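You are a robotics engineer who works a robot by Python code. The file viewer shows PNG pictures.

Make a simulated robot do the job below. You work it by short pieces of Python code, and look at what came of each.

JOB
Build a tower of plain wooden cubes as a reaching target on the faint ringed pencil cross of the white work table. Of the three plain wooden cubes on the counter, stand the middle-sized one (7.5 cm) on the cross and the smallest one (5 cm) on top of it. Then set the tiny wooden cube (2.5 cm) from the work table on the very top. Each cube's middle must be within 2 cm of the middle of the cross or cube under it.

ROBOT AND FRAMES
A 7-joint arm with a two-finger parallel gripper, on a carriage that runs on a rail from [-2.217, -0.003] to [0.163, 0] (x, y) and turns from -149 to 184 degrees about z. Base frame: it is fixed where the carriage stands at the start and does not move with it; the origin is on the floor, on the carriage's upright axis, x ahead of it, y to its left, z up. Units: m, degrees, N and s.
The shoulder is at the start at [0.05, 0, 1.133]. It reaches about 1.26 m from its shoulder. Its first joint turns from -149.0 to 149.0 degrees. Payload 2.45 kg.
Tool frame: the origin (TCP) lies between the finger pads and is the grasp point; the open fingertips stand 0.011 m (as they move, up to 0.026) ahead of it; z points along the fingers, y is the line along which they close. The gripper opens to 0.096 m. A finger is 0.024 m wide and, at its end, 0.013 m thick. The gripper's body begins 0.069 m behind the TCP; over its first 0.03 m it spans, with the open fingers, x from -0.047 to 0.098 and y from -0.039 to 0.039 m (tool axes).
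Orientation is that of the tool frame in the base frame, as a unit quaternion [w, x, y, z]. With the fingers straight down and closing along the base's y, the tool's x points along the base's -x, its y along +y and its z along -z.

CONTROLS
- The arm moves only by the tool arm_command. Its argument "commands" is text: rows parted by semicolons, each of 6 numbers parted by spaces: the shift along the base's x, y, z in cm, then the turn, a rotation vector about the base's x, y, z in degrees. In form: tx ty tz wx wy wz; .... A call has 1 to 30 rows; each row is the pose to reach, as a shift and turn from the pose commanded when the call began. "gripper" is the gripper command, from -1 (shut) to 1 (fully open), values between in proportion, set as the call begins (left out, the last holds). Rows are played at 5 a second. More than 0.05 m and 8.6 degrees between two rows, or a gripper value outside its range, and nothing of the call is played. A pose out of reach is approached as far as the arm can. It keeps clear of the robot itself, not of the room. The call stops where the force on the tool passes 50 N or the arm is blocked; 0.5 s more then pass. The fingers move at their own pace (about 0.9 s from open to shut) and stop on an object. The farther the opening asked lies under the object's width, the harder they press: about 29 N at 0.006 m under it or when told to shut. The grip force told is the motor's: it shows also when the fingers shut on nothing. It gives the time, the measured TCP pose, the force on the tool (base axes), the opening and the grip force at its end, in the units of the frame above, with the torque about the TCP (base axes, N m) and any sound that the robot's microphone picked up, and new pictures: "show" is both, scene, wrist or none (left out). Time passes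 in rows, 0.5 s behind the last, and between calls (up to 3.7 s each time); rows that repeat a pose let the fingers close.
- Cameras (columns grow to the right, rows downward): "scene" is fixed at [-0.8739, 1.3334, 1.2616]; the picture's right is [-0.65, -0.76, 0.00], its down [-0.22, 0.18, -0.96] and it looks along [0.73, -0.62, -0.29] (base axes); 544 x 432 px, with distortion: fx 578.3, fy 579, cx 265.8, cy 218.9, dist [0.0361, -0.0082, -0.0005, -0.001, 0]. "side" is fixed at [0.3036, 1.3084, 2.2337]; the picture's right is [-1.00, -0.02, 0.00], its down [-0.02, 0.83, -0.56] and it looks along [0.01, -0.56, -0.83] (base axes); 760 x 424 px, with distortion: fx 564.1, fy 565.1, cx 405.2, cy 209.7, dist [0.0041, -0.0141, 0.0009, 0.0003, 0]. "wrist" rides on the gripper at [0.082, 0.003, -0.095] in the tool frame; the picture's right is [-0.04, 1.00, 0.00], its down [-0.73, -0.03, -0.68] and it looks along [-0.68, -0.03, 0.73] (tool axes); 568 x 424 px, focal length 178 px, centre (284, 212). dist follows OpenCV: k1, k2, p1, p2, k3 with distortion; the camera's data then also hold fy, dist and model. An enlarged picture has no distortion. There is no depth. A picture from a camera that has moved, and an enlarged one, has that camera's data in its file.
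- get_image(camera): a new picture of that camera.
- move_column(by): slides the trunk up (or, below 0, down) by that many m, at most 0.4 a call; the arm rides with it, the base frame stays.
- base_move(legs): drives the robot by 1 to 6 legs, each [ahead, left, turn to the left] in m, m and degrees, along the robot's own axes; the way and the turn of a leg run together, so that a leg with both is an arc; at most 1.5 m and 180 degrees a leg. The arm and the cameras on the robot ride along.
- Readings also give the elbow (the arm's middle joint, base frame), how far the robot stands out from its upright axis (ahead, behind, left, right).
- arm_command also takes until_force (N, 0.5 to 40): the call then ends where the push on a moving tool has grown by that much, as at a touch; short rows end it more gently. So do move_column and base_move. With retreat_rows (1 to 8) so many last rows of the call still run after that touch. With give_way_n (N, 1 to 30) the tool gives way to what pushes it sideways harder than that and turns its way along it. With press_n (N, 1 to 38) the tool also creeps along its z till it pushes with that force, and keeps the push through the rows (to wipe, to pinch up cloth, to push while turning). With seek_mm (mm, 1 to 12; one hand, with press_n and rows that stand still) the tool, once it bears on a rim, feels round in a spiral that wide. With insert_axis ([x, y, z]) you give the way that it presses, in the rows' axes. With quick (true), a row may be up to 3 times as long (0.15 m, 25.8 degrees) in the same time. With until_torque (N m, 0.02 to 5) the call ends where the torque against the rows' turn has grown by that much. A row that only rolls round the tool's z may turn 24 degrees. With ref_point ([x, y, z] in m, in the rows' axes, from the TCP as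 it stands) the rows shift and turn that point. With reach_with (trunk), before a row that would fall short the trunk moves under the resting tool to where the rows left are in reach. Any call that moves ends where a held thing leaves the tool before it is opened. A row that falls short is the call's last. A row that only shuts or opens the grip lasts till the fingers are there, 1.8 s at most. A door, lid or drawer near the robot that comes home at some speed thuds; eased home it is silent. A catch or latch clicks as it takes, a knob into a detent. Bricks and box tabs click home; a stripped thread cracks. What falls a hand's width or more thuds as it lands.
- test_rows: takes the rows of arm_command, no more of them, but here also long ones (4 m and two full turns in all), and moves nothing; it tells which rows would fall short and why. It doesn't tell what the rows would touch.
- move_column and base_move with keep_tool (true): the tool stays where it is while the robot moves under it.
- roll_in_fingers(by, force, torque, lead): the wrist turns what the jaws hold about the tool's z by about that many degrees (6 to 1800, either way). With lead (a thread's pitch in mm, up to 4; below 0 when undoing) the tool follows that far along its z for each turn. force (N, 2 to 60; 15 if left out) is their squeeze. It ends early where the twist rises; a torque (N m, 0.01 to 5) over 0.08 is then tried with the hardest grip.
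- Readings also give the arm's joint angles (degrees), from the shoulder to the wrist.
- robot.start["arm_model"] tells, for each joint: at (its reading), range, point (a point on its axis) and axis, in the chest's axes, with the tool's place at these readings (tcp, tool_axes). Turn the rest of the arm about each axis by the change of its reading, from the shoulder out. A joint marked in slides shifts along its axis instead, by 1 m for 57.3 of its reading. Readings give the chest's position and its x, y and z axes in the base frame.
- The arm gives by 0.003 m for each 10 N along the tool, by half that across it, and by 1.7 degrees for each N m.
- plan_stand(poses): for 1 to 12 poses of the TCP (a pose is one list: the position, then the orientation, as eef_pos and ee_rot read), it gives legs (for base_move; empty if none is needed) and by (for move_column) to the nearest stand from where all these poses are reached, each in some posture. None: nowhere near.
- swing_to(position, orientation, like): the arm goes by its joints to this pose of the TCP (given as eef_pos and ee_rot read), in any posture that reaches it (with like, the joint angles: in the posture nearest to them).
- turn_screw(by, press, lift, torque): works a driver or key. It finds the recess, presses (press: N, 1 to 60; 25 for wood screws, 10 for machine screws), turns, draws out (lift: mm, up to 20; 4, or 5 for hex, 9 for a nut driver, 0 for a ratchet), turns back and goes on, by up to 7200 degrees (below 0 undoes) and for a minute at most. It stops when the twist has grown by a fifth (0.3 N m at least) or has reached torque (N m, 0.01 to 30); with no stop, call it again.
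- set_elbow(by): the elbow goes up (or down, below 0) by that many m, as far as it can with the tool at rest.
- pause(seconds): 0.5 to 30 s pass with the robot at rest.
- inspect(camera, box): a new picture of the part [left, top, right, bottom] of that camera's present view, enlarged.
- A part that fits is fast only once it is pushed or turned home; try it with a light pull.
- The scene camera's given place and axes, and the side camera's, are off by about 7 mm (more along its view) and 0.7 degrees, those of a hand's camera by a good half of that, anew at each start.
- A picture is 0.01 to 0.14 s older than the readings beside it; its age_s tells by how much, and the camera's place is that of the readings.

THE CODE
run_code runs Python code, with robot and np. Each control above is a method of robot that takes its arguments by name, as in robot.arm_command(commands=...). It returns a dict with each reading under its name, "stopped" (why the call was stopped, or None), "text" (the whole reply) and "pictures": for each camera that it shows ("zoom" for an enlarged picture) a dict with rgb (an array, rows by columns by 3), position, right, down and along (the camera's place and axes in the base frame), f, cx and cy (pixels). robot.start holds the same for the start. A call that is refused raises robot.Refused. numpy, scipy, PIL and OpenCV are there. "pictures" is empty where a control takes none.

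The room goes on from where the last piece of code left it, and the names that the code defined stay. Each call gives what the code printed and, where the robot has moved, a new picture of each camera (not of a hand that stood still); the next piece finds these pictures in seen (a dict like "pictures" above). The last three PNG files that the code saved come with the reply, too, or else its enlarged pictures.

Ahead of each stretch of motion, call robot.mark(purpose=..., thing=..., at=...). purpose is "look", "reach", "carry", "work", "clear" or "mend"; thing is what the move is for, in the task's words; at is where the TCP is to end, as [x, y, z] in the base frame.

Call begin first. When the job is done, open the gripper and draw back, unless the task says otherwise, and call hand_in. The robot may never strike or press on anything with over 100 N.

Request:
begin()

```text
The code runs in /workdir/runs/start0.
time: 0.0
eef_pos: [0.7612, 0.0012, 1.1705]
ee_rot: [0.0, 0.0, 1.0, 0.001]
force: [-0.5, -0.3, 0.9]
moment: [0.02, -0.01, 0.02]
finger_gap: 0.096
grip_force: 0.0
joint angles: [0.0, 109.7, 8.2, 8.7, 0.0, -109.7, 0.0]
elbow: [0.6652, -0.0017, 1.3518]
trunk travel left (down, up): [-0.638, 0.072]
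robot x, y, heading: [0.0023, 0.0042, 0.2]
stands out: [0.808, 2.427, 0.323, 0.219]
chest position: [-0.0004, 0.0006, 1.1325]
chest axes: [[1.0, 0.0, 0.0], [0.0, 1.0, 0.0], [0.0, 0.0, 1.0]]
at 0 s; pictures: scene, wrist, side
```

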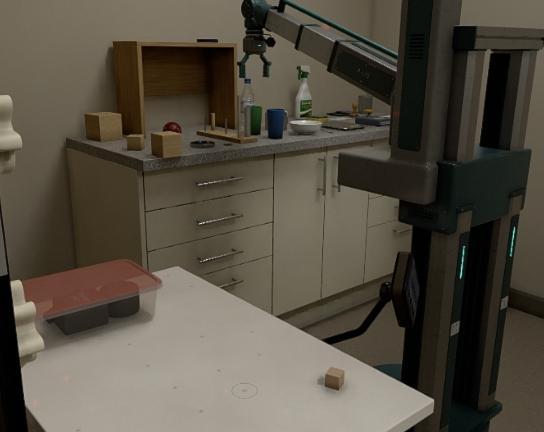

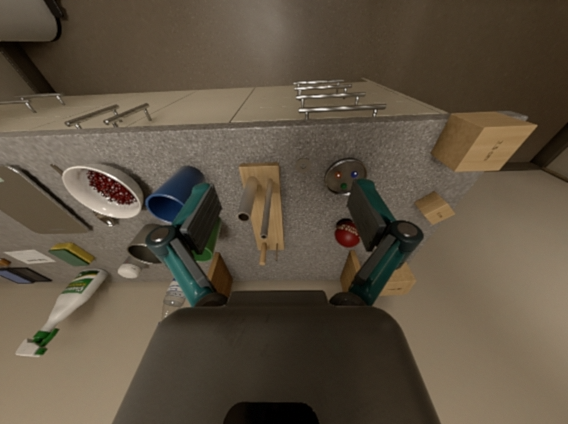

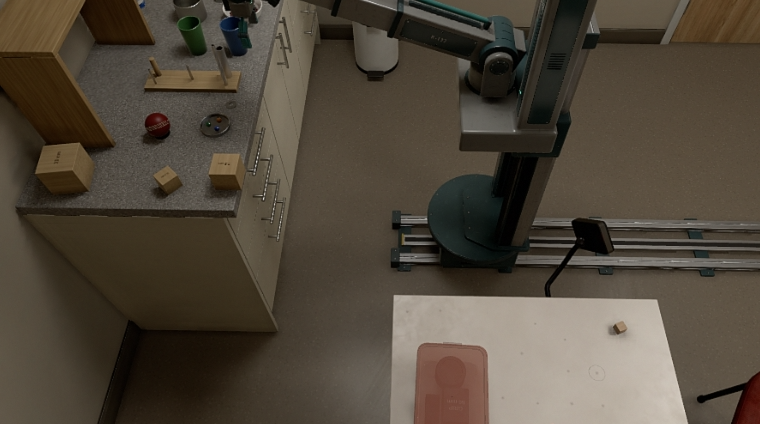

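```python
import json
s=robot.start
print(s.keys())
for k,v in s.items():
    if k not in('pictures','text'): print(k,v)
for c,p in s['pictures'].items():
    print(c,{k:(v if k!='rgb' else v.shape) for k,v in p.items()})
print([m for m in dir(robot) if not m.startswith('_')])
```

```text
dict_keys(['stopped', 'text', 'time', 'eef_pos', 'ee_rot', 'force', 'moment', 'finger_gap', 'grip_force', 'joint angles', 'elbow', 'trunk travel left (down, up)', 'robot x, y, heading', 'stands out', 'chest position', 'chest axes', 'pictures', 'arm_model'])
stopped None
time 0.0
eef_pos [0.7612, 0.0012, 1.1705]
ee_rot [0.0, 0.0, 1.0, 0.001]
force [-0.5, -0.3, 0.9]
moment [0.02, -0.01, 0.02]
finger_gap 0.096
grip_force 0.0
joint angles [0.0, 109.7, 8.2, 8.7, 0.0, -109.7, 0.0]
elbow [0.6652, -0.0017, 1.3518]
trunk travel left (down, up) [-0.638, 0.072]
robot x, y, heading [0.0023, 0.0042, 0.2]
stands out [0.808, 2.427, 0.323, 0.219]
chest position [-0.0004, 0.0006, 1.1325]
chest axes [[1.0, 0.0, 0.0], [0.0, 1.0, 0.0], [0.0, 0.0, 1.0]]
arm_model {'at': [-0.02, 109.67, 8.2, 8.71, 0.0, -109.67, 0.02], 'range': [[-147.0, 147.0], [38.0, 138.0], [0.0, 17.0], [0.0, 17.0], [-164.0, 164.0], [-115.0, 115.0], [-172.0, 172.0]], 'point': [[0.05, 0.0, -0.13], [0.05, 0.0, 0.0], [0.5049, 0.0001, 0.1626], [0.6668, 0.0002, 0.2205], [0.6668, 0.0002, 0.2205], [0.761, 0.0002, 0.2542], [0.761, 0.0002, 0.1892]], 'axis': [[0.0, 0.0, -1.0], [0.0003, -1.0, 0.0], [0.9416, 0.0003, 0.3366], [0.9416, 0.0003, 0.3366], [0.9416, 0.0003, 0.3366], [0.0003, -1.0, 0.0001], [0.0, -0.0001, -1.0]], 'slides': [False, False, True, True, False, False, False], 'tcp': [0.761, 0.0002, 0.0376], 'tool_axes': [[-1.0, 0.0, 0.0], [0.0, 1.0, -0.0001], [0.0, -0.0001, -1.0]]}
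scene {'position': array([-0.8739,  1.3334,  1.2616]), 'right': array([-0.6458, -0.7635,  0.    ]), 'down': array([-0.2176,  0.1841, -0.9585]), 'along': array([ 0.7318, -0.619 , -0.2851]), 'f': 578.3, 'cx': 265.8, 'cy': 218.9, 'fy': 579.0, 'dist': array([ 0.0361, -0.0082, -0.0005, -0.001 ,  0.    ]), 'model': 'radial', 'age_s': 0.123, 'rgb': (432, 544, 3)}
wrist {'position': array([0.676 , 0.0033, 1.2664]), 'right': array([4.000e-02, 9.992e-01, 2.000e-04]), 'down': array([ 0.7345, -0.0296,  0.6779]), 'along': array([ 0.6775, -0.027 , -0.7351]), 'f': 178.1, 'cx': 284.0, 'cy': 212.0, 'age_s': 0.103, 'rgb': (424, 568, 3)}
side {'position': array([0.3036, 1.3084, 2.2337]), 'right': array([-0.9998, -0.02  ,  0.    ]), 'down': array([-0.0166,  0.8303, -0.5571]), 'along': array([ 0.0111, -0.557 , -0.8304]), 'f': 564.1, 'cx': 405.2, 'cy': 209.7, 'fy': 565.1, 'dist': array([ 0.0041, -0.0141,  0.0009,  0.0003,  0.    ]), 'model': 'radial', 'age_s': 0.121, 'rgb': (424, 760, 3)}
['Refused', 'start']
at 0 s; pictures: none, as the robot has not moved
```

```python
from PIL import Image
import cv2
Z={}
def insp(name,cam,box,save=True):
    r=robot.inspect(camera=cam,box=box)
    p=r['pictures']['zoom']; Z[name]=p
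    if save: Image.fromarray(p['rgb']).save(name+'.png')
    print(name,{k:(v if k!='rgb' else v.shape) for k,v in p.items()})
    return p
insp('side_cubes','side',[140,135,260,205])
insp('scene_cubes','scene',[110,110,200,180])
insp('wrist_cubes','wrist',[400,90,550,240])
```

```text
side_cubes {'position': array([0.3036, 1.3084, 2.2337]), 'right': array([-0.9998, -0.02  ,  0.    ]), 'down': array([-0.0166,  0.8303, -0.5571]), 'along': array([ 0.0111, -0.557 , -0.8304]), 'f': 3395.6, 'cx': 1615.3, 'cy': 449.8, 'age_s': 0.121, 'rgb': (422, 760, 3)}
scene_cubes {'position': array([-0.8739,  1.3334,  1.2616]), 'right': array([-0.6458, -0.7635,  0.    ]), 'down': array([-0.2176,  0.1841, -0.9585]), 'along': array([ 0.7318, -0.619 , -0.2851]), 'f': 3511.7, 'cx': 942.5, 'cy': 664.5, 'age_s': 0.123, 'rgb': (435, 544, 3)}
wrist_cubes {'position': array([0.676 , 0.0033, 1.2664]), 'right': array([4.000e-02, 9.992e-01, 2.000e-04]), 'down': array([ 0.7345, -0.0296,  0.6779]), 'along': array([ 0.6775, -0.027 , -0.7351]), 'f': 503.5, 'cx': -234.8, 'cy': 344.9, 'age_s': 0.103, 'rgb': (424, 568, 3)}
at 0 s; pictures: side_cubes.png, scene_cubes.png, wrist_cubes.png
```

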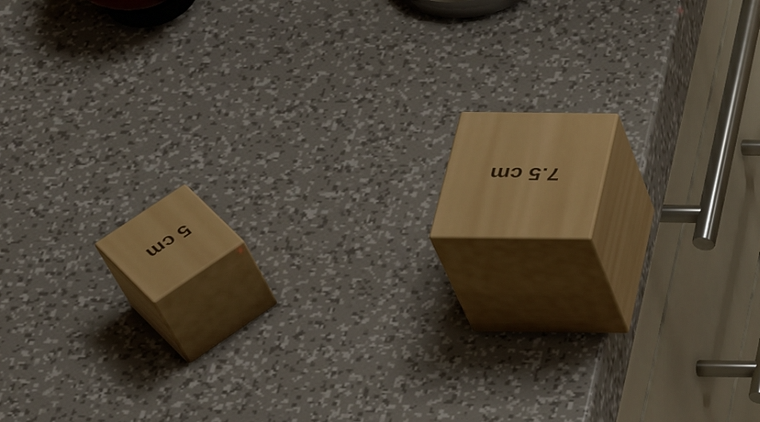

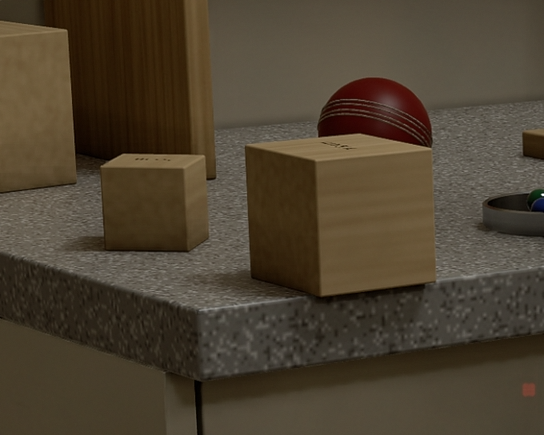

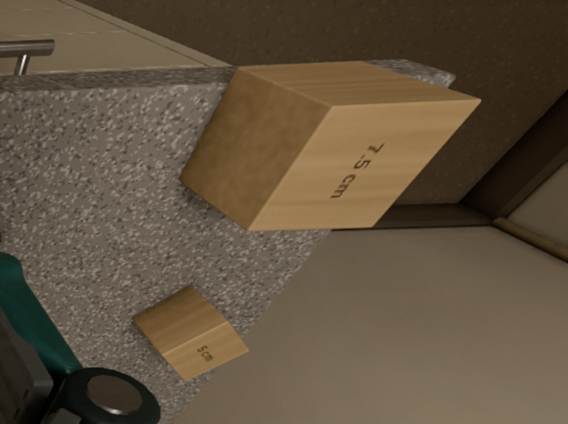

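```python
insp('side_tab','side',[545,312,675,390])
insp('scene_cross','scene',[200,355,290,427])
insp('scene_tiny','scene',[290,342,380,414])
```

```text
side_tab {'position': array([0.3036, 1.3084, 2.2337]), 'right': array([-0.9998, -0.02  ,  0.    ]), 'down': array([-0.0166,  0.8303, -0.5571]), 'along': array([ 0.0111, -0.557 , -0.8304]), 'f': 3055.2, 'cx': -728.2, 'cy': -552.1, 'age_s': 0.121, 'rgb': (422, 760, 3)}
scene_cross {'position': array([-0.8739,  1.3334,  1.2616]), 'right': array([-0.6458, -0.7635,  0.    ]), 'down': array([-0.2176,  0.1841, -0.9585]), 'along': array([ 0.7318, -0.619 , -0.2851]), 'f': 3502.1, 'cx': 397.4, 'cy': -820.0, 'age_s': 0.123, 'rgb': (435, 544, 3)}
scene_tiny {'position': array([-0.8739,  1.3334,  1.2616]), 'right': array([-0.6458, -0.7635,  0.    ]), 'down': array([-0.2176,  0.1841, -0.9585]), 'along': array([ 0.7318, -0.619 , -0.2851]), 'f': 3505.3, 'cx': -146.7, 'cy': -742.9, 'age_s': 0.123, 'rgb': (435, 544, 3)}
at 0 s; pictures: side_tab.png, scene_cross.png, scene_tiny.png
```

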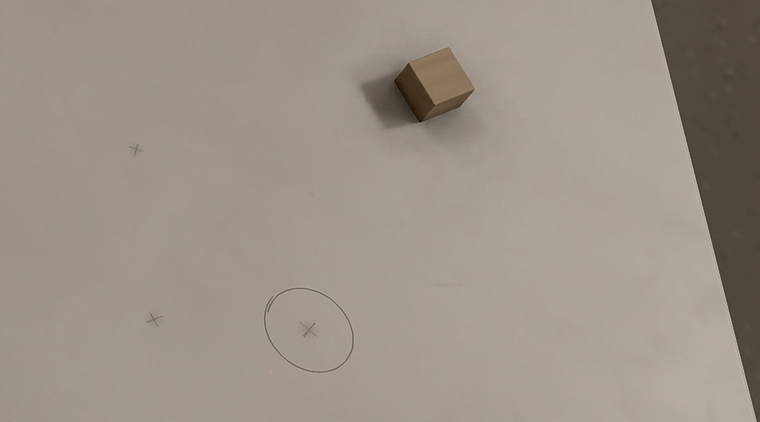

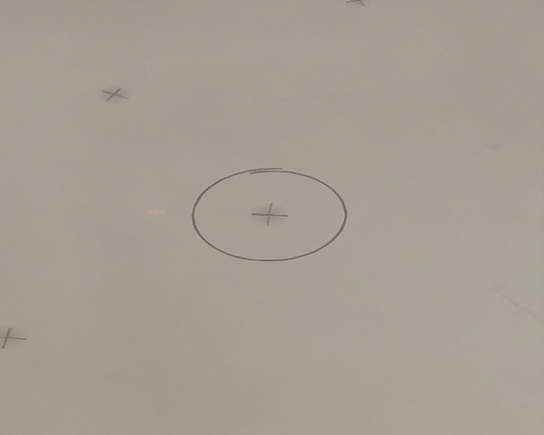

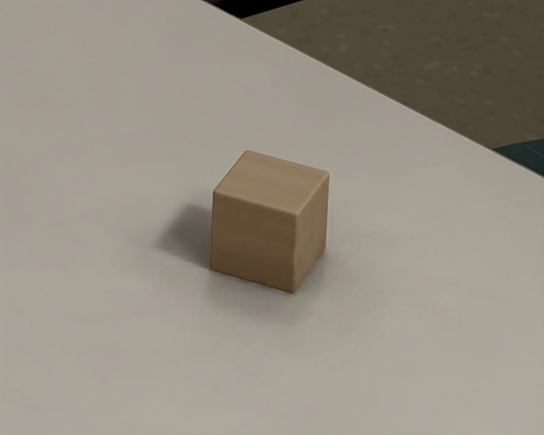

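```python
from scipy.optimize import least_squares
from scipy.spatial.transform import Rotation as Rot
def camR(p):
    M=np.array([p['right'],p['down'],p['along']],float)
    U,_,Vt=np.linalg.svd(M); return U@Vt
def ray(p,u,v):
    if 'dist' in p:
        K=np.array([[p['f'],0,p['cx']],[0,p.get('fy',p['f']),p['cy']],[0,0,1]])
        x,y=cv2.undistortPoints(np.array([[[u,v]]],float),K,np.array(p['dist']))[0,0]
    else: x,y=(u-p['cx'])/p['f'],(v-p['cy'])/p['f']
    d=camR(p).T@np.array([x,y,1.]); return np.array(p['position'],float),d/np.linalg.norm(d)
def proj(p,X):
    X=np.atleast_2d(X); c=(X-p['position'])@camR(p).T
    if 'dist' in p:
        K=np.array([[p['f'],0,p['cx']],[0,p.get('fy',p['f']),p['cy']],[0,0,1]])
        return cv2.projectPoints(c,np.zeros(3),np.zeros(3),K,np.array(p['dist']))[0][:,0]
    return np.c_[p['cx']+p['f']*c[:,0]/c[:,2],p['cy']+p['f']*c[:,1]/c[:,2]]
def tri(obs):
    A=np.zeros((3,3));b=np.zeros(3);rs=[]
    for p,u,v in obs:
        o,d=ray(p,u,v);M=np.eye(3)-np.outer(d,d);A+=M;b+=M@o;rs.append((o,M))
    X=np.linalg.solve(A,b);return X.round(4),[round(float(np.linalg.norm(M@(X-o))),4) for o,M in rs]
def onz(p,u,v,z):
    o,d=ray(p,u,v);return o+d*(z-o[2])/d[2]
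print('cross',tri([(Z['side_tab'],309,329.5),(Z['scene_cross'],269.5,214.5)]))
print('x2',tri([(Z['side_tab'],154,319.5),(Z['scene_cross'],114.5,94.5)]))
sd,sc,wr=Z['side_cubes'],Z['scene_cubes'],Z['wrist_cubes']
# 7.5 cube top corners
C75={'-x+y':((592,238),(316,161),(481,99)),'+x+y':((431,237),(245,145),(373,227)),'-x-y':((617,114),(431,148),(332,105)),'+x-y':((462,112.5),(358,134),(249,230))}
for k,(a,b,c) in C75.items():
    print(k,tri([(sd,*a),(sc,*b)]),tri([(sd,*a),(wr,*c)]),tri([(sd,*a),(sc,*b),(wr,*c)]))
C5={'a':((186,185),(205,155),(226,322)),'b':((243,243),(184,168),(249,350)),'c':((156,304),(101,167),(186,381)),'d':((95,245),(123,153.5),(163,353))}
for k,(a,b,c) in C5.items():
    print(k,tri([(sd,*a),(sc,*b)]),tri([(sd,*a),(wr,*c)]),tri([(sd,*a),(sc,*b),(wr,*c)]))
T={'a':((449,47),(329,172)),'b':((475,89),(298,214)),'c':((435,106),(213,192)),'d':((409,63),(247,151))}
for k,(a,b) in T.items(): print(k,tri([(Z['side_tab'],*a),(Z['scene_tiny'],*b)]))
```

```text
cross (array([-0.2065,  0.8129,  0.7131]), [0.0019, 0.0019])
x2 (array([-0.1293,  0.8097,  0.7136]), [0.002, 0.002])
-x+y (array([0.7973, 0.3622, 0.9815]), [0.0021, 0.0021]) (array([0.7826, 0.3702, 0.9921]), [0.0094, 0.0094]) (array([0.7834, 0.3714, 0.9876]), [0.0108, 0.0047, 0.009])
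+x+y (array([0.8717, 0.3636, 0.9821]), [0.0021, 0.0021]) (array([0.8568, 0.3725, 0.992 ]), [0.0092, 0.0092]) (array([0.8577, 0.3731, 0.9878]), [0.0107, 0.0043, 0.0085])
-x-y (array([0.7994, 0.288 , 0.9814]), [0.002, 0.002]) (array([0.7839, 0.2965, 0.9913]), [0.0104, 0.0104]) (array([0.7848, 0.2978, 0.987 ]), [0.0116, 0.0042, 0.01])
+x-y (array([0.8732, 0.2895, 0.9817]), [0.0027, 0.0027]) (array([0.8576, 0.2985, 0.9909]), [0.0101, 0.0101]) (array([0.8588, 0.2996, 0.9867]), [0.0114, 0.004, 0.0094])
a (array([1.0067, 0.3159, 0.957 ]), [0.0021, 0.0021]) (array([0.9637, 0.3475, 0.9813]), [0.0261, 0.0261]) (array([0.9648, 0.3451, 0.9727]), [0.0298, 0.0101, 0.0236])
b (array([0.9713, 0.3493, 0.9564]), [0.002, 0.002]) (array([0.9575, 0.3667, 0.9827]), [0.0002, 0.0002]) (array([0.9588, 0.3635, 0.9711]), [0.0052, 0.0138, 0.0112])
c (array([1.0028, 0.386 , 0.9569]), [0.002, 0.002]) (array([1.0167, 0.3721, 0.9488]), [0.0088, 0.0088]) (array([1.0178, 0.3753, 0.9507]), [0.0104, 0.0053, 0.0082])
d (array([1.0402, 0.3525, 0.9574]), [0.0018, 0.0018]) (array([1.0255, 0.3523, 0.9432]), [0.0201, 0.0201]) (array([1.025 , 0.3559, 0.9506]), [0.0168, 0.0098, 0.0246])
a (array([-0.297 ,  0.6692,  0.7361]), [0.0014, 0.0014])
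b (array([-0.3061,  0.6919,  0.736 ]), [0.0012, 0.0012])
c (array([-0.2835,  0.7018,  0.7362]), [0.0013, 0.0013])
d (array([-0.2745,  0.6786,  0.7361]), [0.0014, 0.0014])
at 0 s; pictures: none, as the robot has not moved
```

```python
insp('scene_grip','scene',[200,0,312,90])
insp('side_grip','side',[180,0,310,75])
insp('wrist_grip','wrist',[134,130,434,340])
```

```text
scene_grip {'position': array([-0.8739,  1.3334,  1.2616]), 'right': array([-0.6458, -0.7635,  0.    ]), 'down': array([-0.2176,  0.1841, -0.9585]), 'along': array([ 0.7318, -0.619 , -0.2851]), 'f': 2817.6, 'cx': 319.3, 'cy': 1060.0, 'age_s': 0.123, 'rgb': (435, 544, 3)}
side_grip {'position': array([0.3036, 1.3084, 2.2337]), 'right': array([-0.9998, -0.02  ,  0.    ]), 'down': array([-0.0166,  0.8303, -0.5571]), 'along': array([ 0.0111, -0.557 , -0.8304]), 'f': 3166.9, 'cx': 1279.9, 'cy': 1176.9, 'age_s': 0.121, 'rgb': (422, 760, 3)}
wrist_grip {'position': array([0.676 , 0.0033, 1.2664]), 'right': array([4.000e-02, 9.992e-01, 2.000e-04]), 'down': array([ 0.7345, -0.0296,  0.6779]), 'along': array([ 0.6775, -0.027 , -0.7351]), 'f': 337.3, 'cx': 284.0, 'cy': 168.5, 'age_s': 0.103, 'rgb': (424, 568, 3)}
at 0 s; pictures: scene_grip.png, side_grip.png, wrist_grip.png
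```

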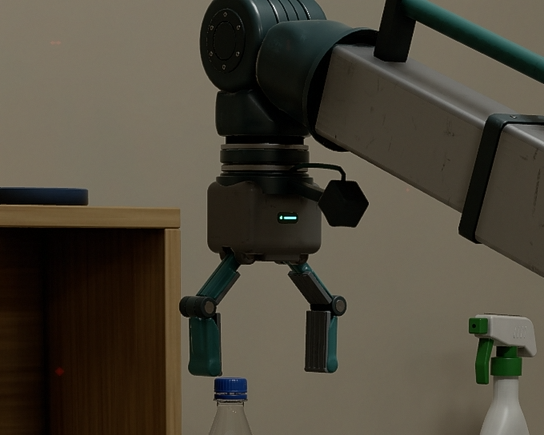

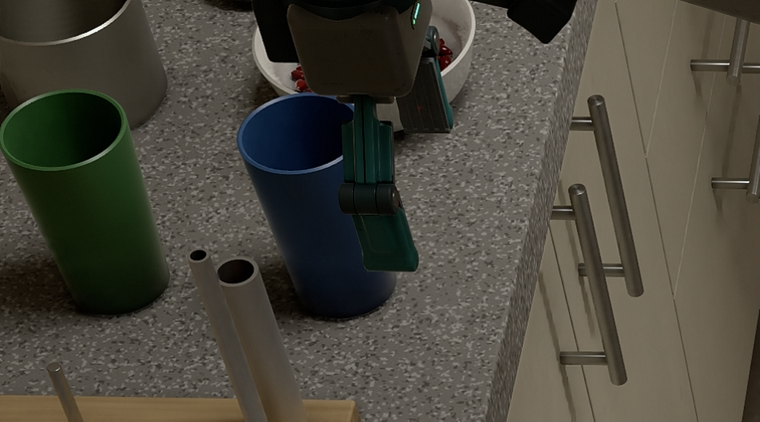

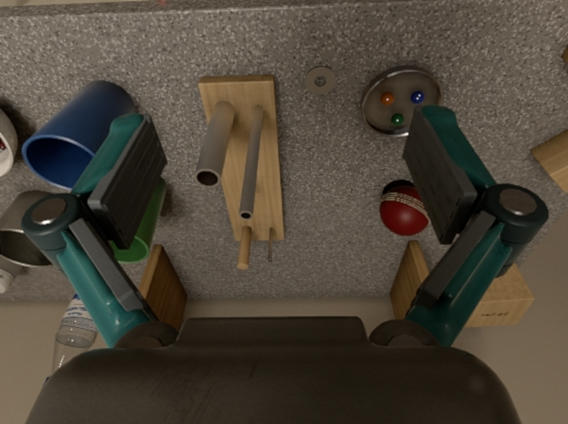

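```python
insp('side_rob','side',[400,0,680,300])
insp('scene_rob','scene',[300,0,544,340])
def quat_down(yaw):
    # tool down; yaw 0: closing along base y, tool x = -base x
    R=Rot.from_euler('z',yaw,degrees=True)*Rot.from_quat([0,1,0,0])
    q=R.as_quat(); return [float(q[3]),float(q[0]),float(q[1]),float(q[2])]
P0=np.array(robot.start['eef_pos'])
def row(p,yaw,ref=P0): 
    d=(np.array(p)-ref)*100; return f"{d[0]:.2f} {d[1]:.2f} {d[2]:.2f} 0 0 {yaw:.2f}"
r=robot.test_rows(commands=';'.join([row([.83,.33,1.06],0),row([.83,.33,.95],0),row([.83,.33,1.03],0),row([.5,.7,1.03],40),row([.1,.83,0.97],70),row([-.2,.81,0.85],90),row([-.2,.81,0.75],90),row([-.29,.685,0.73],110)]))
print(r['text'])
print(robot.plan_stand(poses=[[.83,.33,.95]+quat_down(0),[1.0,.35,.93]+quat_down(45),[-.2,.81,.75]+quat_down(90),[-.29,.685,.73]+quat_down(110)])['text'])
```

```text
side_rob {'position': array([0.3036, 1.3084, 2.2337]), 'right': array([-0.9998, -0.02  ,  0.    ]), 'down': array([-0.0166,  0.8303, -0.5571]), 'along': array([ 0.0111, -0.557 , -0.8304]), 'f': 793.3, 'cx': 190.2, 'cy': 294.7, 'age_s': 0.121, 'rgb': (422, 760, 3)}
scene_rob {'position': array([-0.8739,  1.3334,  1.2616]), 'right': array([-0.6458, -0.7635,  0.    ]), 'down': array([-0.2176,  0.1841, -0.9585]), 'along': array([ 0.7318, -0.619 , -0.2851]), 'f': 744.1, 'cx': 186.3, 'cy': 279.7, 'age_s': 0.123, 'rgb': (435, 544, 3)}
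would fall short: row 6, 7, 8 (row 6: the arm would meet the robot's body; short by 0.181 m and 12.0 degrees; no clear posture reaches the last pose from here; with reach_with the robot looks for a place from which the rows are in reach)
legs: [[0.0737, 0.0001, 0.0], [0.0, 0.0, 30.0]]
by: 0.0
at 0 s; pictures: scene, wrist, side, side_rob.png, scene_rob.png
```

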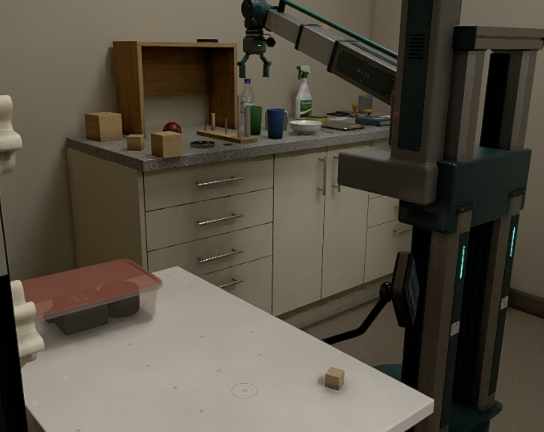

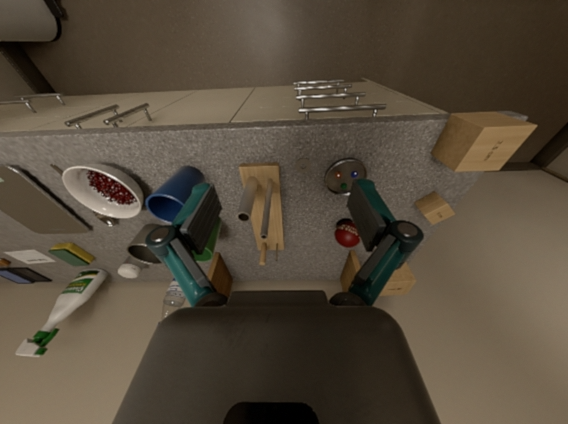

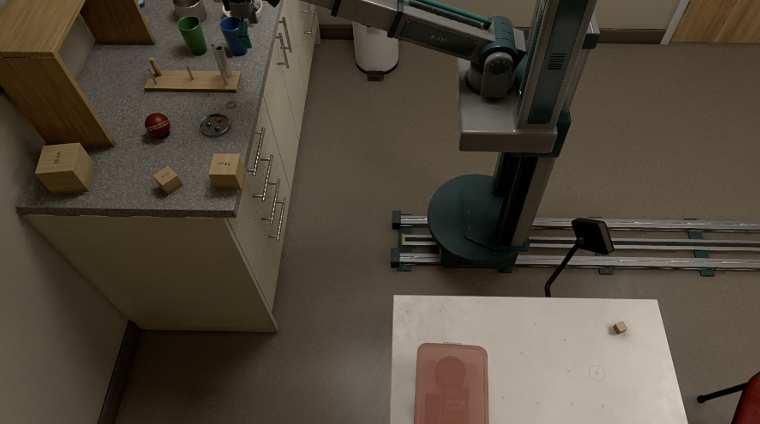

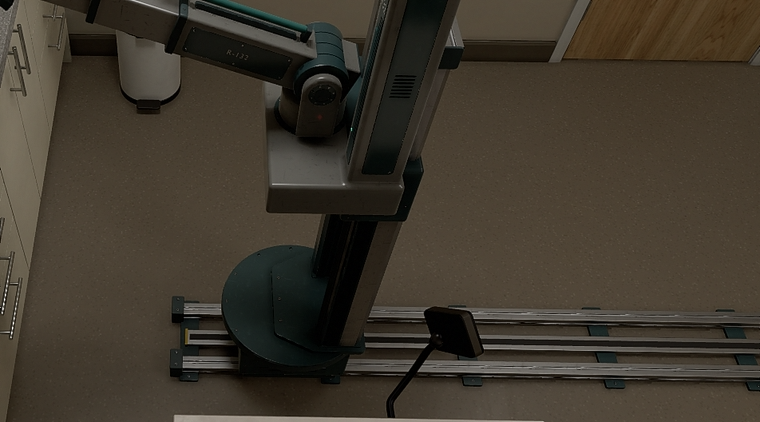

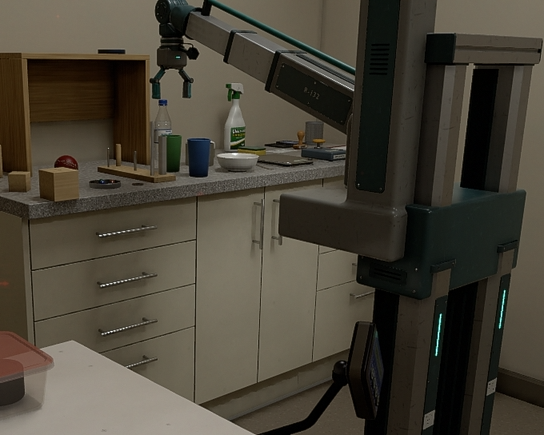

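```python
insp('side_tablet','side',[520,200,660,310])
insp('scene_tablet','scene',[310,235,450,355])
insp('side_left','side',[0,100,200,225])
```

```text
side_tablet {'position': array([0.3036, 1.3084, 2.2337]), 'right': array([-0.9998, -0.02  ,  0.    ]), 'down': array([-0.0166,  0.8303, -0.5571]), 'along': array([ 0.0111, -0.557 , -0.8304]), 'f': 2165.6, 'cx': -329.0, 'cy': 37.4, 'age_s': 0.121, 'rgb': (422, 760, 3)}
scene_tablet {'position': array([-0.8739,  1.3334,  1.2616]), 'right': array([-0.6458, -0.7635,  0.    ]), 'down': array([-0.2176,  0.1841, -0.9585]), 'along': array([ 0.7318, -0.619 , -0.2851]), 'f': 2104.6, 'cx': -142.7, 'cy': -58.7, 'age_s': 0.123, 'rgb': (435, 544, 3)}
side_left {'position': array([0.3036, 1.3084, 2.2337]), 'right': array([-0.9998, -0.02  ,  0.    ]), 'down': array([-0.0166,  0.8303, -0.5571]), 'along': array([ 0.0111, -0.557 , -0.8304]), 'f': 1897.5, 'cx': 1372.3, 'cy': 370.4, 'age_s': 0.121, 'rgb': (422, 760, 3)}
at 0 s; pictures: side_tablet.png, scene_tablet.png, side_left.png
```

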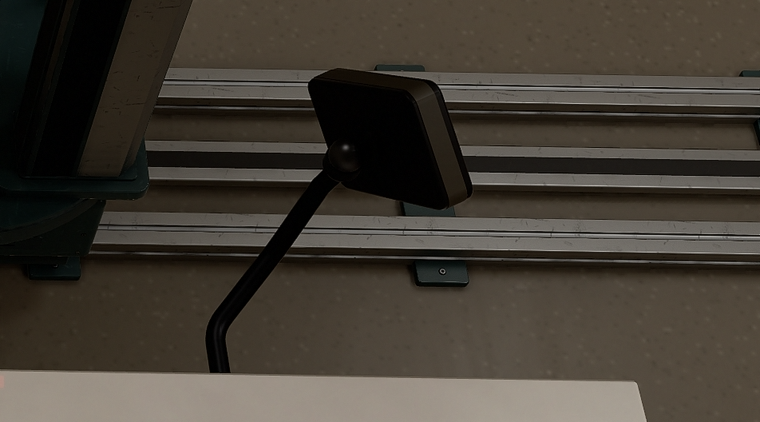

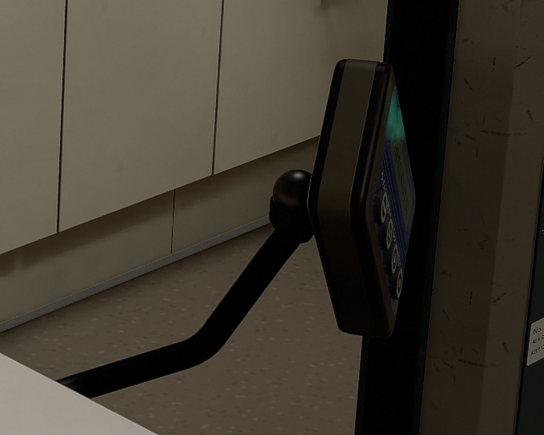

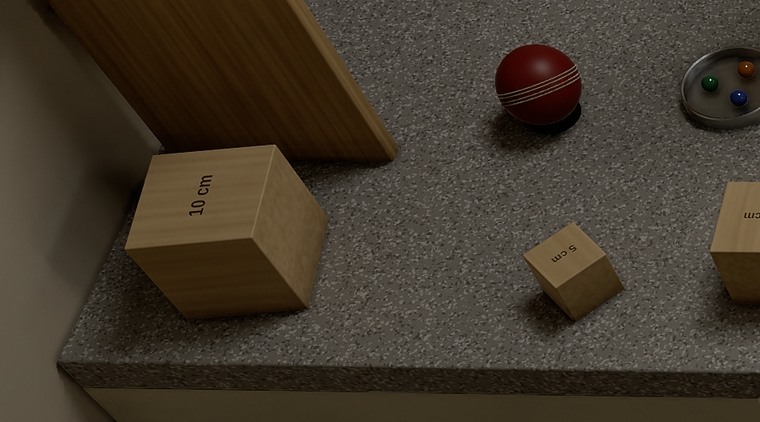

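```python
S=robot.start['pictures']
print('ball joint',tri([(Z['side_tablet'],343,160),(Z['scene_tablet'],295,190)]))
print('tablet top near corner',tri([(Z['side_tablet'],424,88),(Z['scene_tablet'],361,63)]))
print('tablet bottom near corner',tri([(Z['side_tablet'],459,199),(Z['scene_tablet'],364,333)]))
print('platform front-left bottom',tri([(Z['side_rob'],268,212),(Z['scene_rob'],280,232)]))
print('platform rear-left bottom',tri([(Z['side_rob'],394,215),(Z['scene_rob'],395,259)]))
print('table corner a',tri([(S['side'],393.5,295),(S['scene'],177,266)]))
print('table corner b',tri([(S['side'],657,299),(S['scene'],434,400)]))
print('box corner',tri([(S['side'],486,347),(S['scene'],161,282)]),tri([(S['side'],419,345),(S['scene'],127,259)]))
print('shelf front corner',tri([(Z['side_left'],393,161),(Z['scene_cubes'],206,180)]))
print('ball',tri([(Z['side_left'],539,85),(Z['scene_cubes'],375,134)]))
def to_now(p,yaw,th,dx=0):
    R=Rot.from_euler('z',-th,degrees=True)
    return R.apply(np.array(p)-[dx,0,0]),yaw-th
poses=[([.83,.33,.95],1),([1.005,.35,.93],48),([1.005,.35,1.03],48),([-.2065,.813,.76],90),([-.29,.685,.725],113),([-.29,.685,.80],113),([-.2065,.813,.95],113)]
for th in (25,30,35,40,45,50):
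    out=[]
    for p,y in poses:
        q,yy=to_now(p,y,th); out.append(robot.test_rows(commands=row(q,yy))['text'][:130])
    print(th); [print('   ',o) for o in out]
```

```text
ball joint (array([-0.1994,  0.4433,  0.7914]), [0.0013, 0.0013])
tablet top near corner (array([-0.2359,  0.4358,  0.8777]), [0.0028, 0.0028])
tablet bottom near corner (array([-0.2863,  0.4714,  0.7558]), [0.0143, 0.0143])
platform front-left bottom (array([0.1578, 0.2051, 0.9142]), [0.0004, 0.0004])
platform rear-left bottom (array([-0.117 ,  0.1995,  0.9087]), [0.0042, 0.0042])
table corner a (array([0.3534, 0.5951, 0.7146]), [0.0031, 0.0031])
table corner b (array([-0.4214,  0.5879,  0.7083]), [0.0022, 0.0022])
box corner (array([0.1037, 0.7819, 0.8013]), [0.005, 0.005]) (array([0.2779, 0.7735, 0.7972]), [0.0, 0.0])
shelf front corner (array([1.2174, 0.2052, 0.9053]), [0.0004, 0.0004])
ball (array([1.0843, 0.1513, 0.9466]), [0.0026, 0.0026])
25
    every row is in reach
    every row is in reach
    every row is in reach
    every row is in reach
    every row is in reach
    every row is in reach
    every row is in reach
30
    every row is in reach
    every row is in reach
    every row is in reach
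    every row is in reach
    every row is in reach
    every row is in reach
    every row is in reach
35
    every row is in reach
    every row is in reach
    every row is in reach
    every row is in reach
    every row is in reach
    every row is in reach
    every row is in reach
40
    every row is in reach
    every row is in reach
    every row is in reach
    every row is in reach
    every row is in reach
    every row is in reach
    every row is in reach
45
    every row is in reach
    every row is in reach
    every row is in reach
    every row is in reach
    every row is in reach
    every row is in reach
    every row is in reach
50
    every row is in reach
    every row is in reach
    every row is in reach
    every row is in reach
    every row is in reach
    every row is in reach
    every row is in reach
at 0 s; pictures: scene, wrist, side
```

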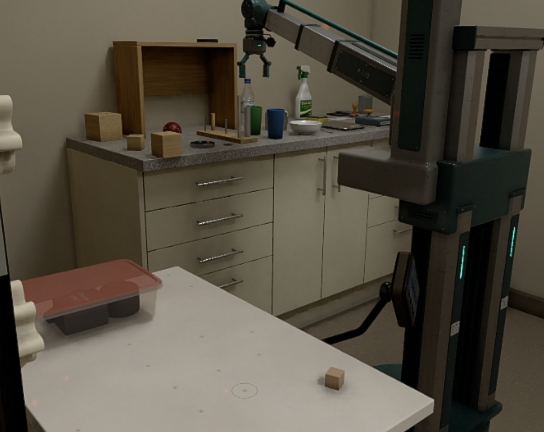

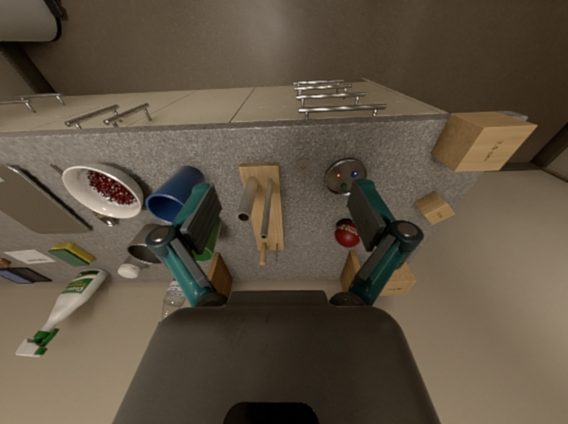

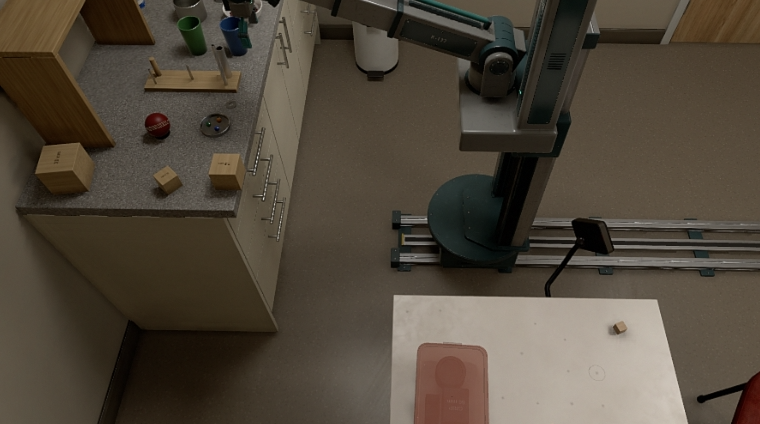

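```python
def toolR(r): 
    w,x,y,z=r['ee_rot']; return Rot.from_quat([x,y,z,w])
def tips(r,ahead=0.011):
    g=r['finger_gap']/2; pts=[]
    for s in (1,-1):
        for (x,y) in ((-.012,g),(.012,g),(.012,g+.013),(-.012,g+.013)):
            pts.append([x,s*y,ahead])
    return toolR(r).apply(pts)+r['eef_pos']
def overlay(p,X,name,col=(255,0,0),k=1):
    im=cv2.resize(p['rgb'],None,fx=k,fy=k,interpolation=cv2.INTER_CUBIC)
    im=np.clip(255*(im/255.)**0.7,0,255).astype(np.uint8)
    for u,v in proj(p,X): cv2.circle(im,(int(round((u+.5)*k-.5)),int(round((v+.5)*k-.5))),2,col,-1)
    Image.fromarray(im).save(name+'.png')
X=tips(robot.start)
insp('scene_grip2','scene',[212,30,302,102],False)
overlay(Z['scene_grip2'],X,'o1',k=2);overlay(Z['side_grip'],X,'o2',k=2);overlay(Z['wrist_grip'],X,'o3',k=2)
print(proj(Z['scene_grip2'],X).round(1),proj(Z['side_grip'],X).round(1),proj(Z['wrist_grip'],X).round(1))
```

```text
scene_grip2 {'position': array([-0.8739,  1.3334,  1.2616]), 'right': array([-0.6458, -0.7635,  0.    ]), 'down': array([-0.2176,  0.1841, -0.9585]), 'along': array([ 0.7318, -0.619 , -0.2851]), 'f': 3505.3, 'cx': 324.9, 'cy': 1140.1, 'age_s': 0.123, 'rgb': (435, 544, 3)}
[[181.1 281.4]
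 [206.9 283. ]
 [189.  283.7]
 [163.3 282.1]
 [308.2 276.5]
 [334.3 278. ]
 [351.  277.4]
 [324.9 275.9]] [[399.6 275.8]
 [447.  276.4]
 [442.7 293.8]
 [395.  293.1]
 [431.8 152.4]
 [477.7 153. ]
 [481.7 137. ]
 [436.  136.4]] [[401.3 162.9]
 [413.7 115.3]
 [448.8 114.2]
 [432.3 162. ]
 [177.2 169.3]
 [161.3 123.5]
 [128.  124.6]
 [147.5 170.1]]
at 0 s; pictures: o1.png, o2.png, o3.png
```

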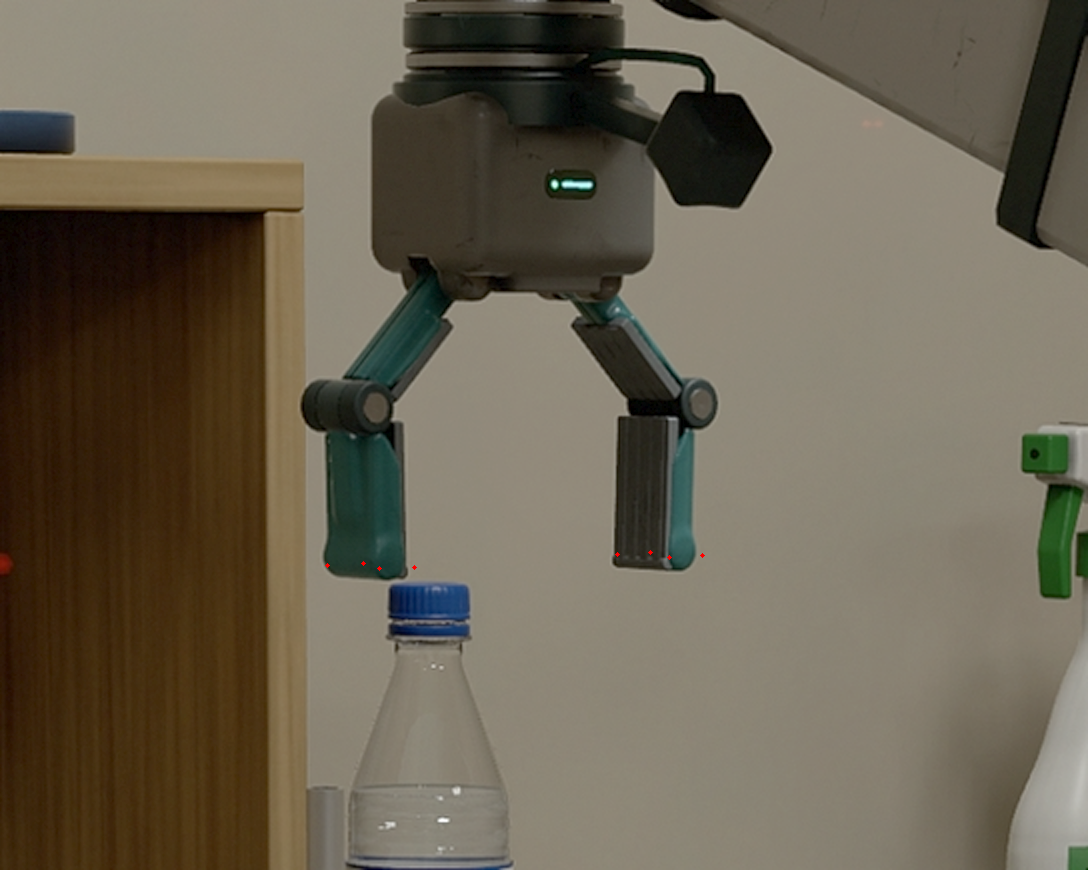

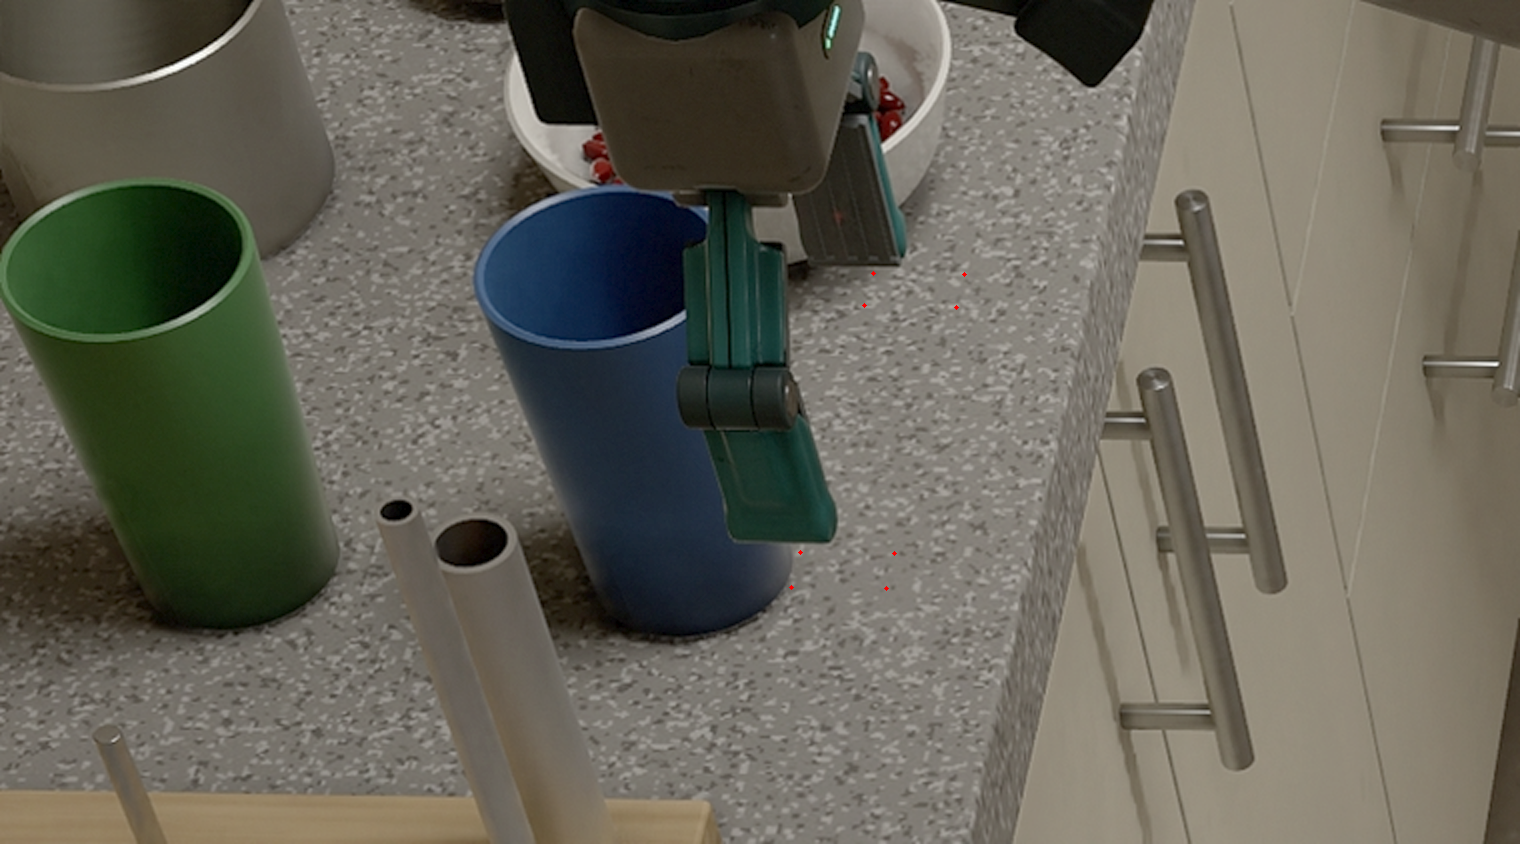

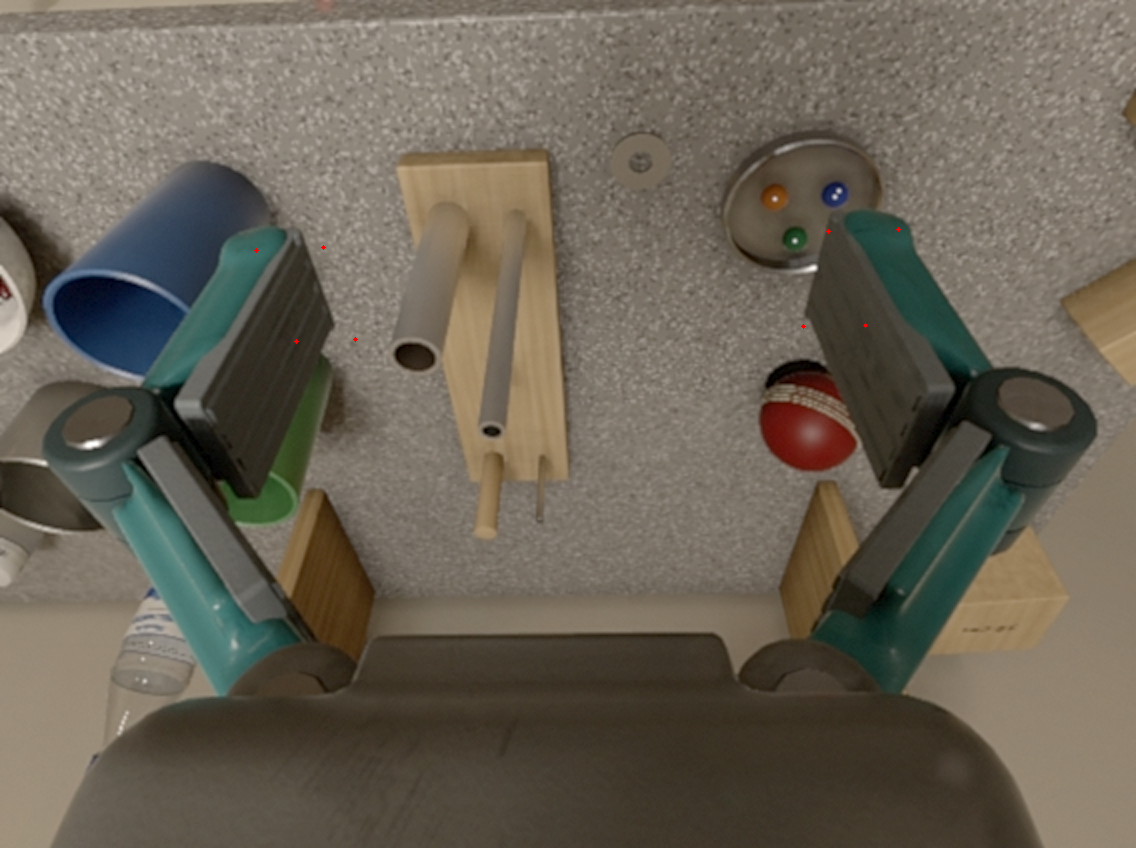

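```python
def show(p,name,k=2,gamma=0.75):
    im=cv2.resize(p['rgb'],None,fx=k,fy=k,interpolation=cv2.INTER_CUBIC)
    Image.fromarray(np.clip(255*(im/255.)**gamma,0,255).astype(np.uint8)).save(name+'.png')
insp('side_mid','side',[130,45,270,145],False); show(Z['side_mid'],'o1')
show(Z['wrist_cubes'],'o2')
insp('scene_mid','scene',[185,95,275,167],False); show(Z['scene_mid'],'o3')
```

```text
side_mid {'position': array([0.3036, 1.3084, 2.2337]), 'right': array([-0.9998, -0.02  ,  0.    ]), 'down': array([-0.0166,  0.8303, -0.5571]), 'along': array([ 0.0111, -0.557 , -0.8304]), 'f': 2375.2, 'cx': 1244.6, 'cy': 693.5, 'age_s': 0.121, 'rgb': (422, 760, 3)}
scene_mid {'position': array([-0.8739,  1.3334,  1.2616]), 'right': array([-0.6458, -0.7635,  0.    ]), 'down': array([-0.2176,  0.1841, -0.9585]), 'along': array([ 0.7318, -0.619 , -0.2851]), 'f': 3498.9, 'cx': 488.0, 'cy': 747.7, 'age_s': 0.123, 'rgb': (435, 544, 3)}
at 0 s; pictures: o1.png, o2.png, o3.png
```

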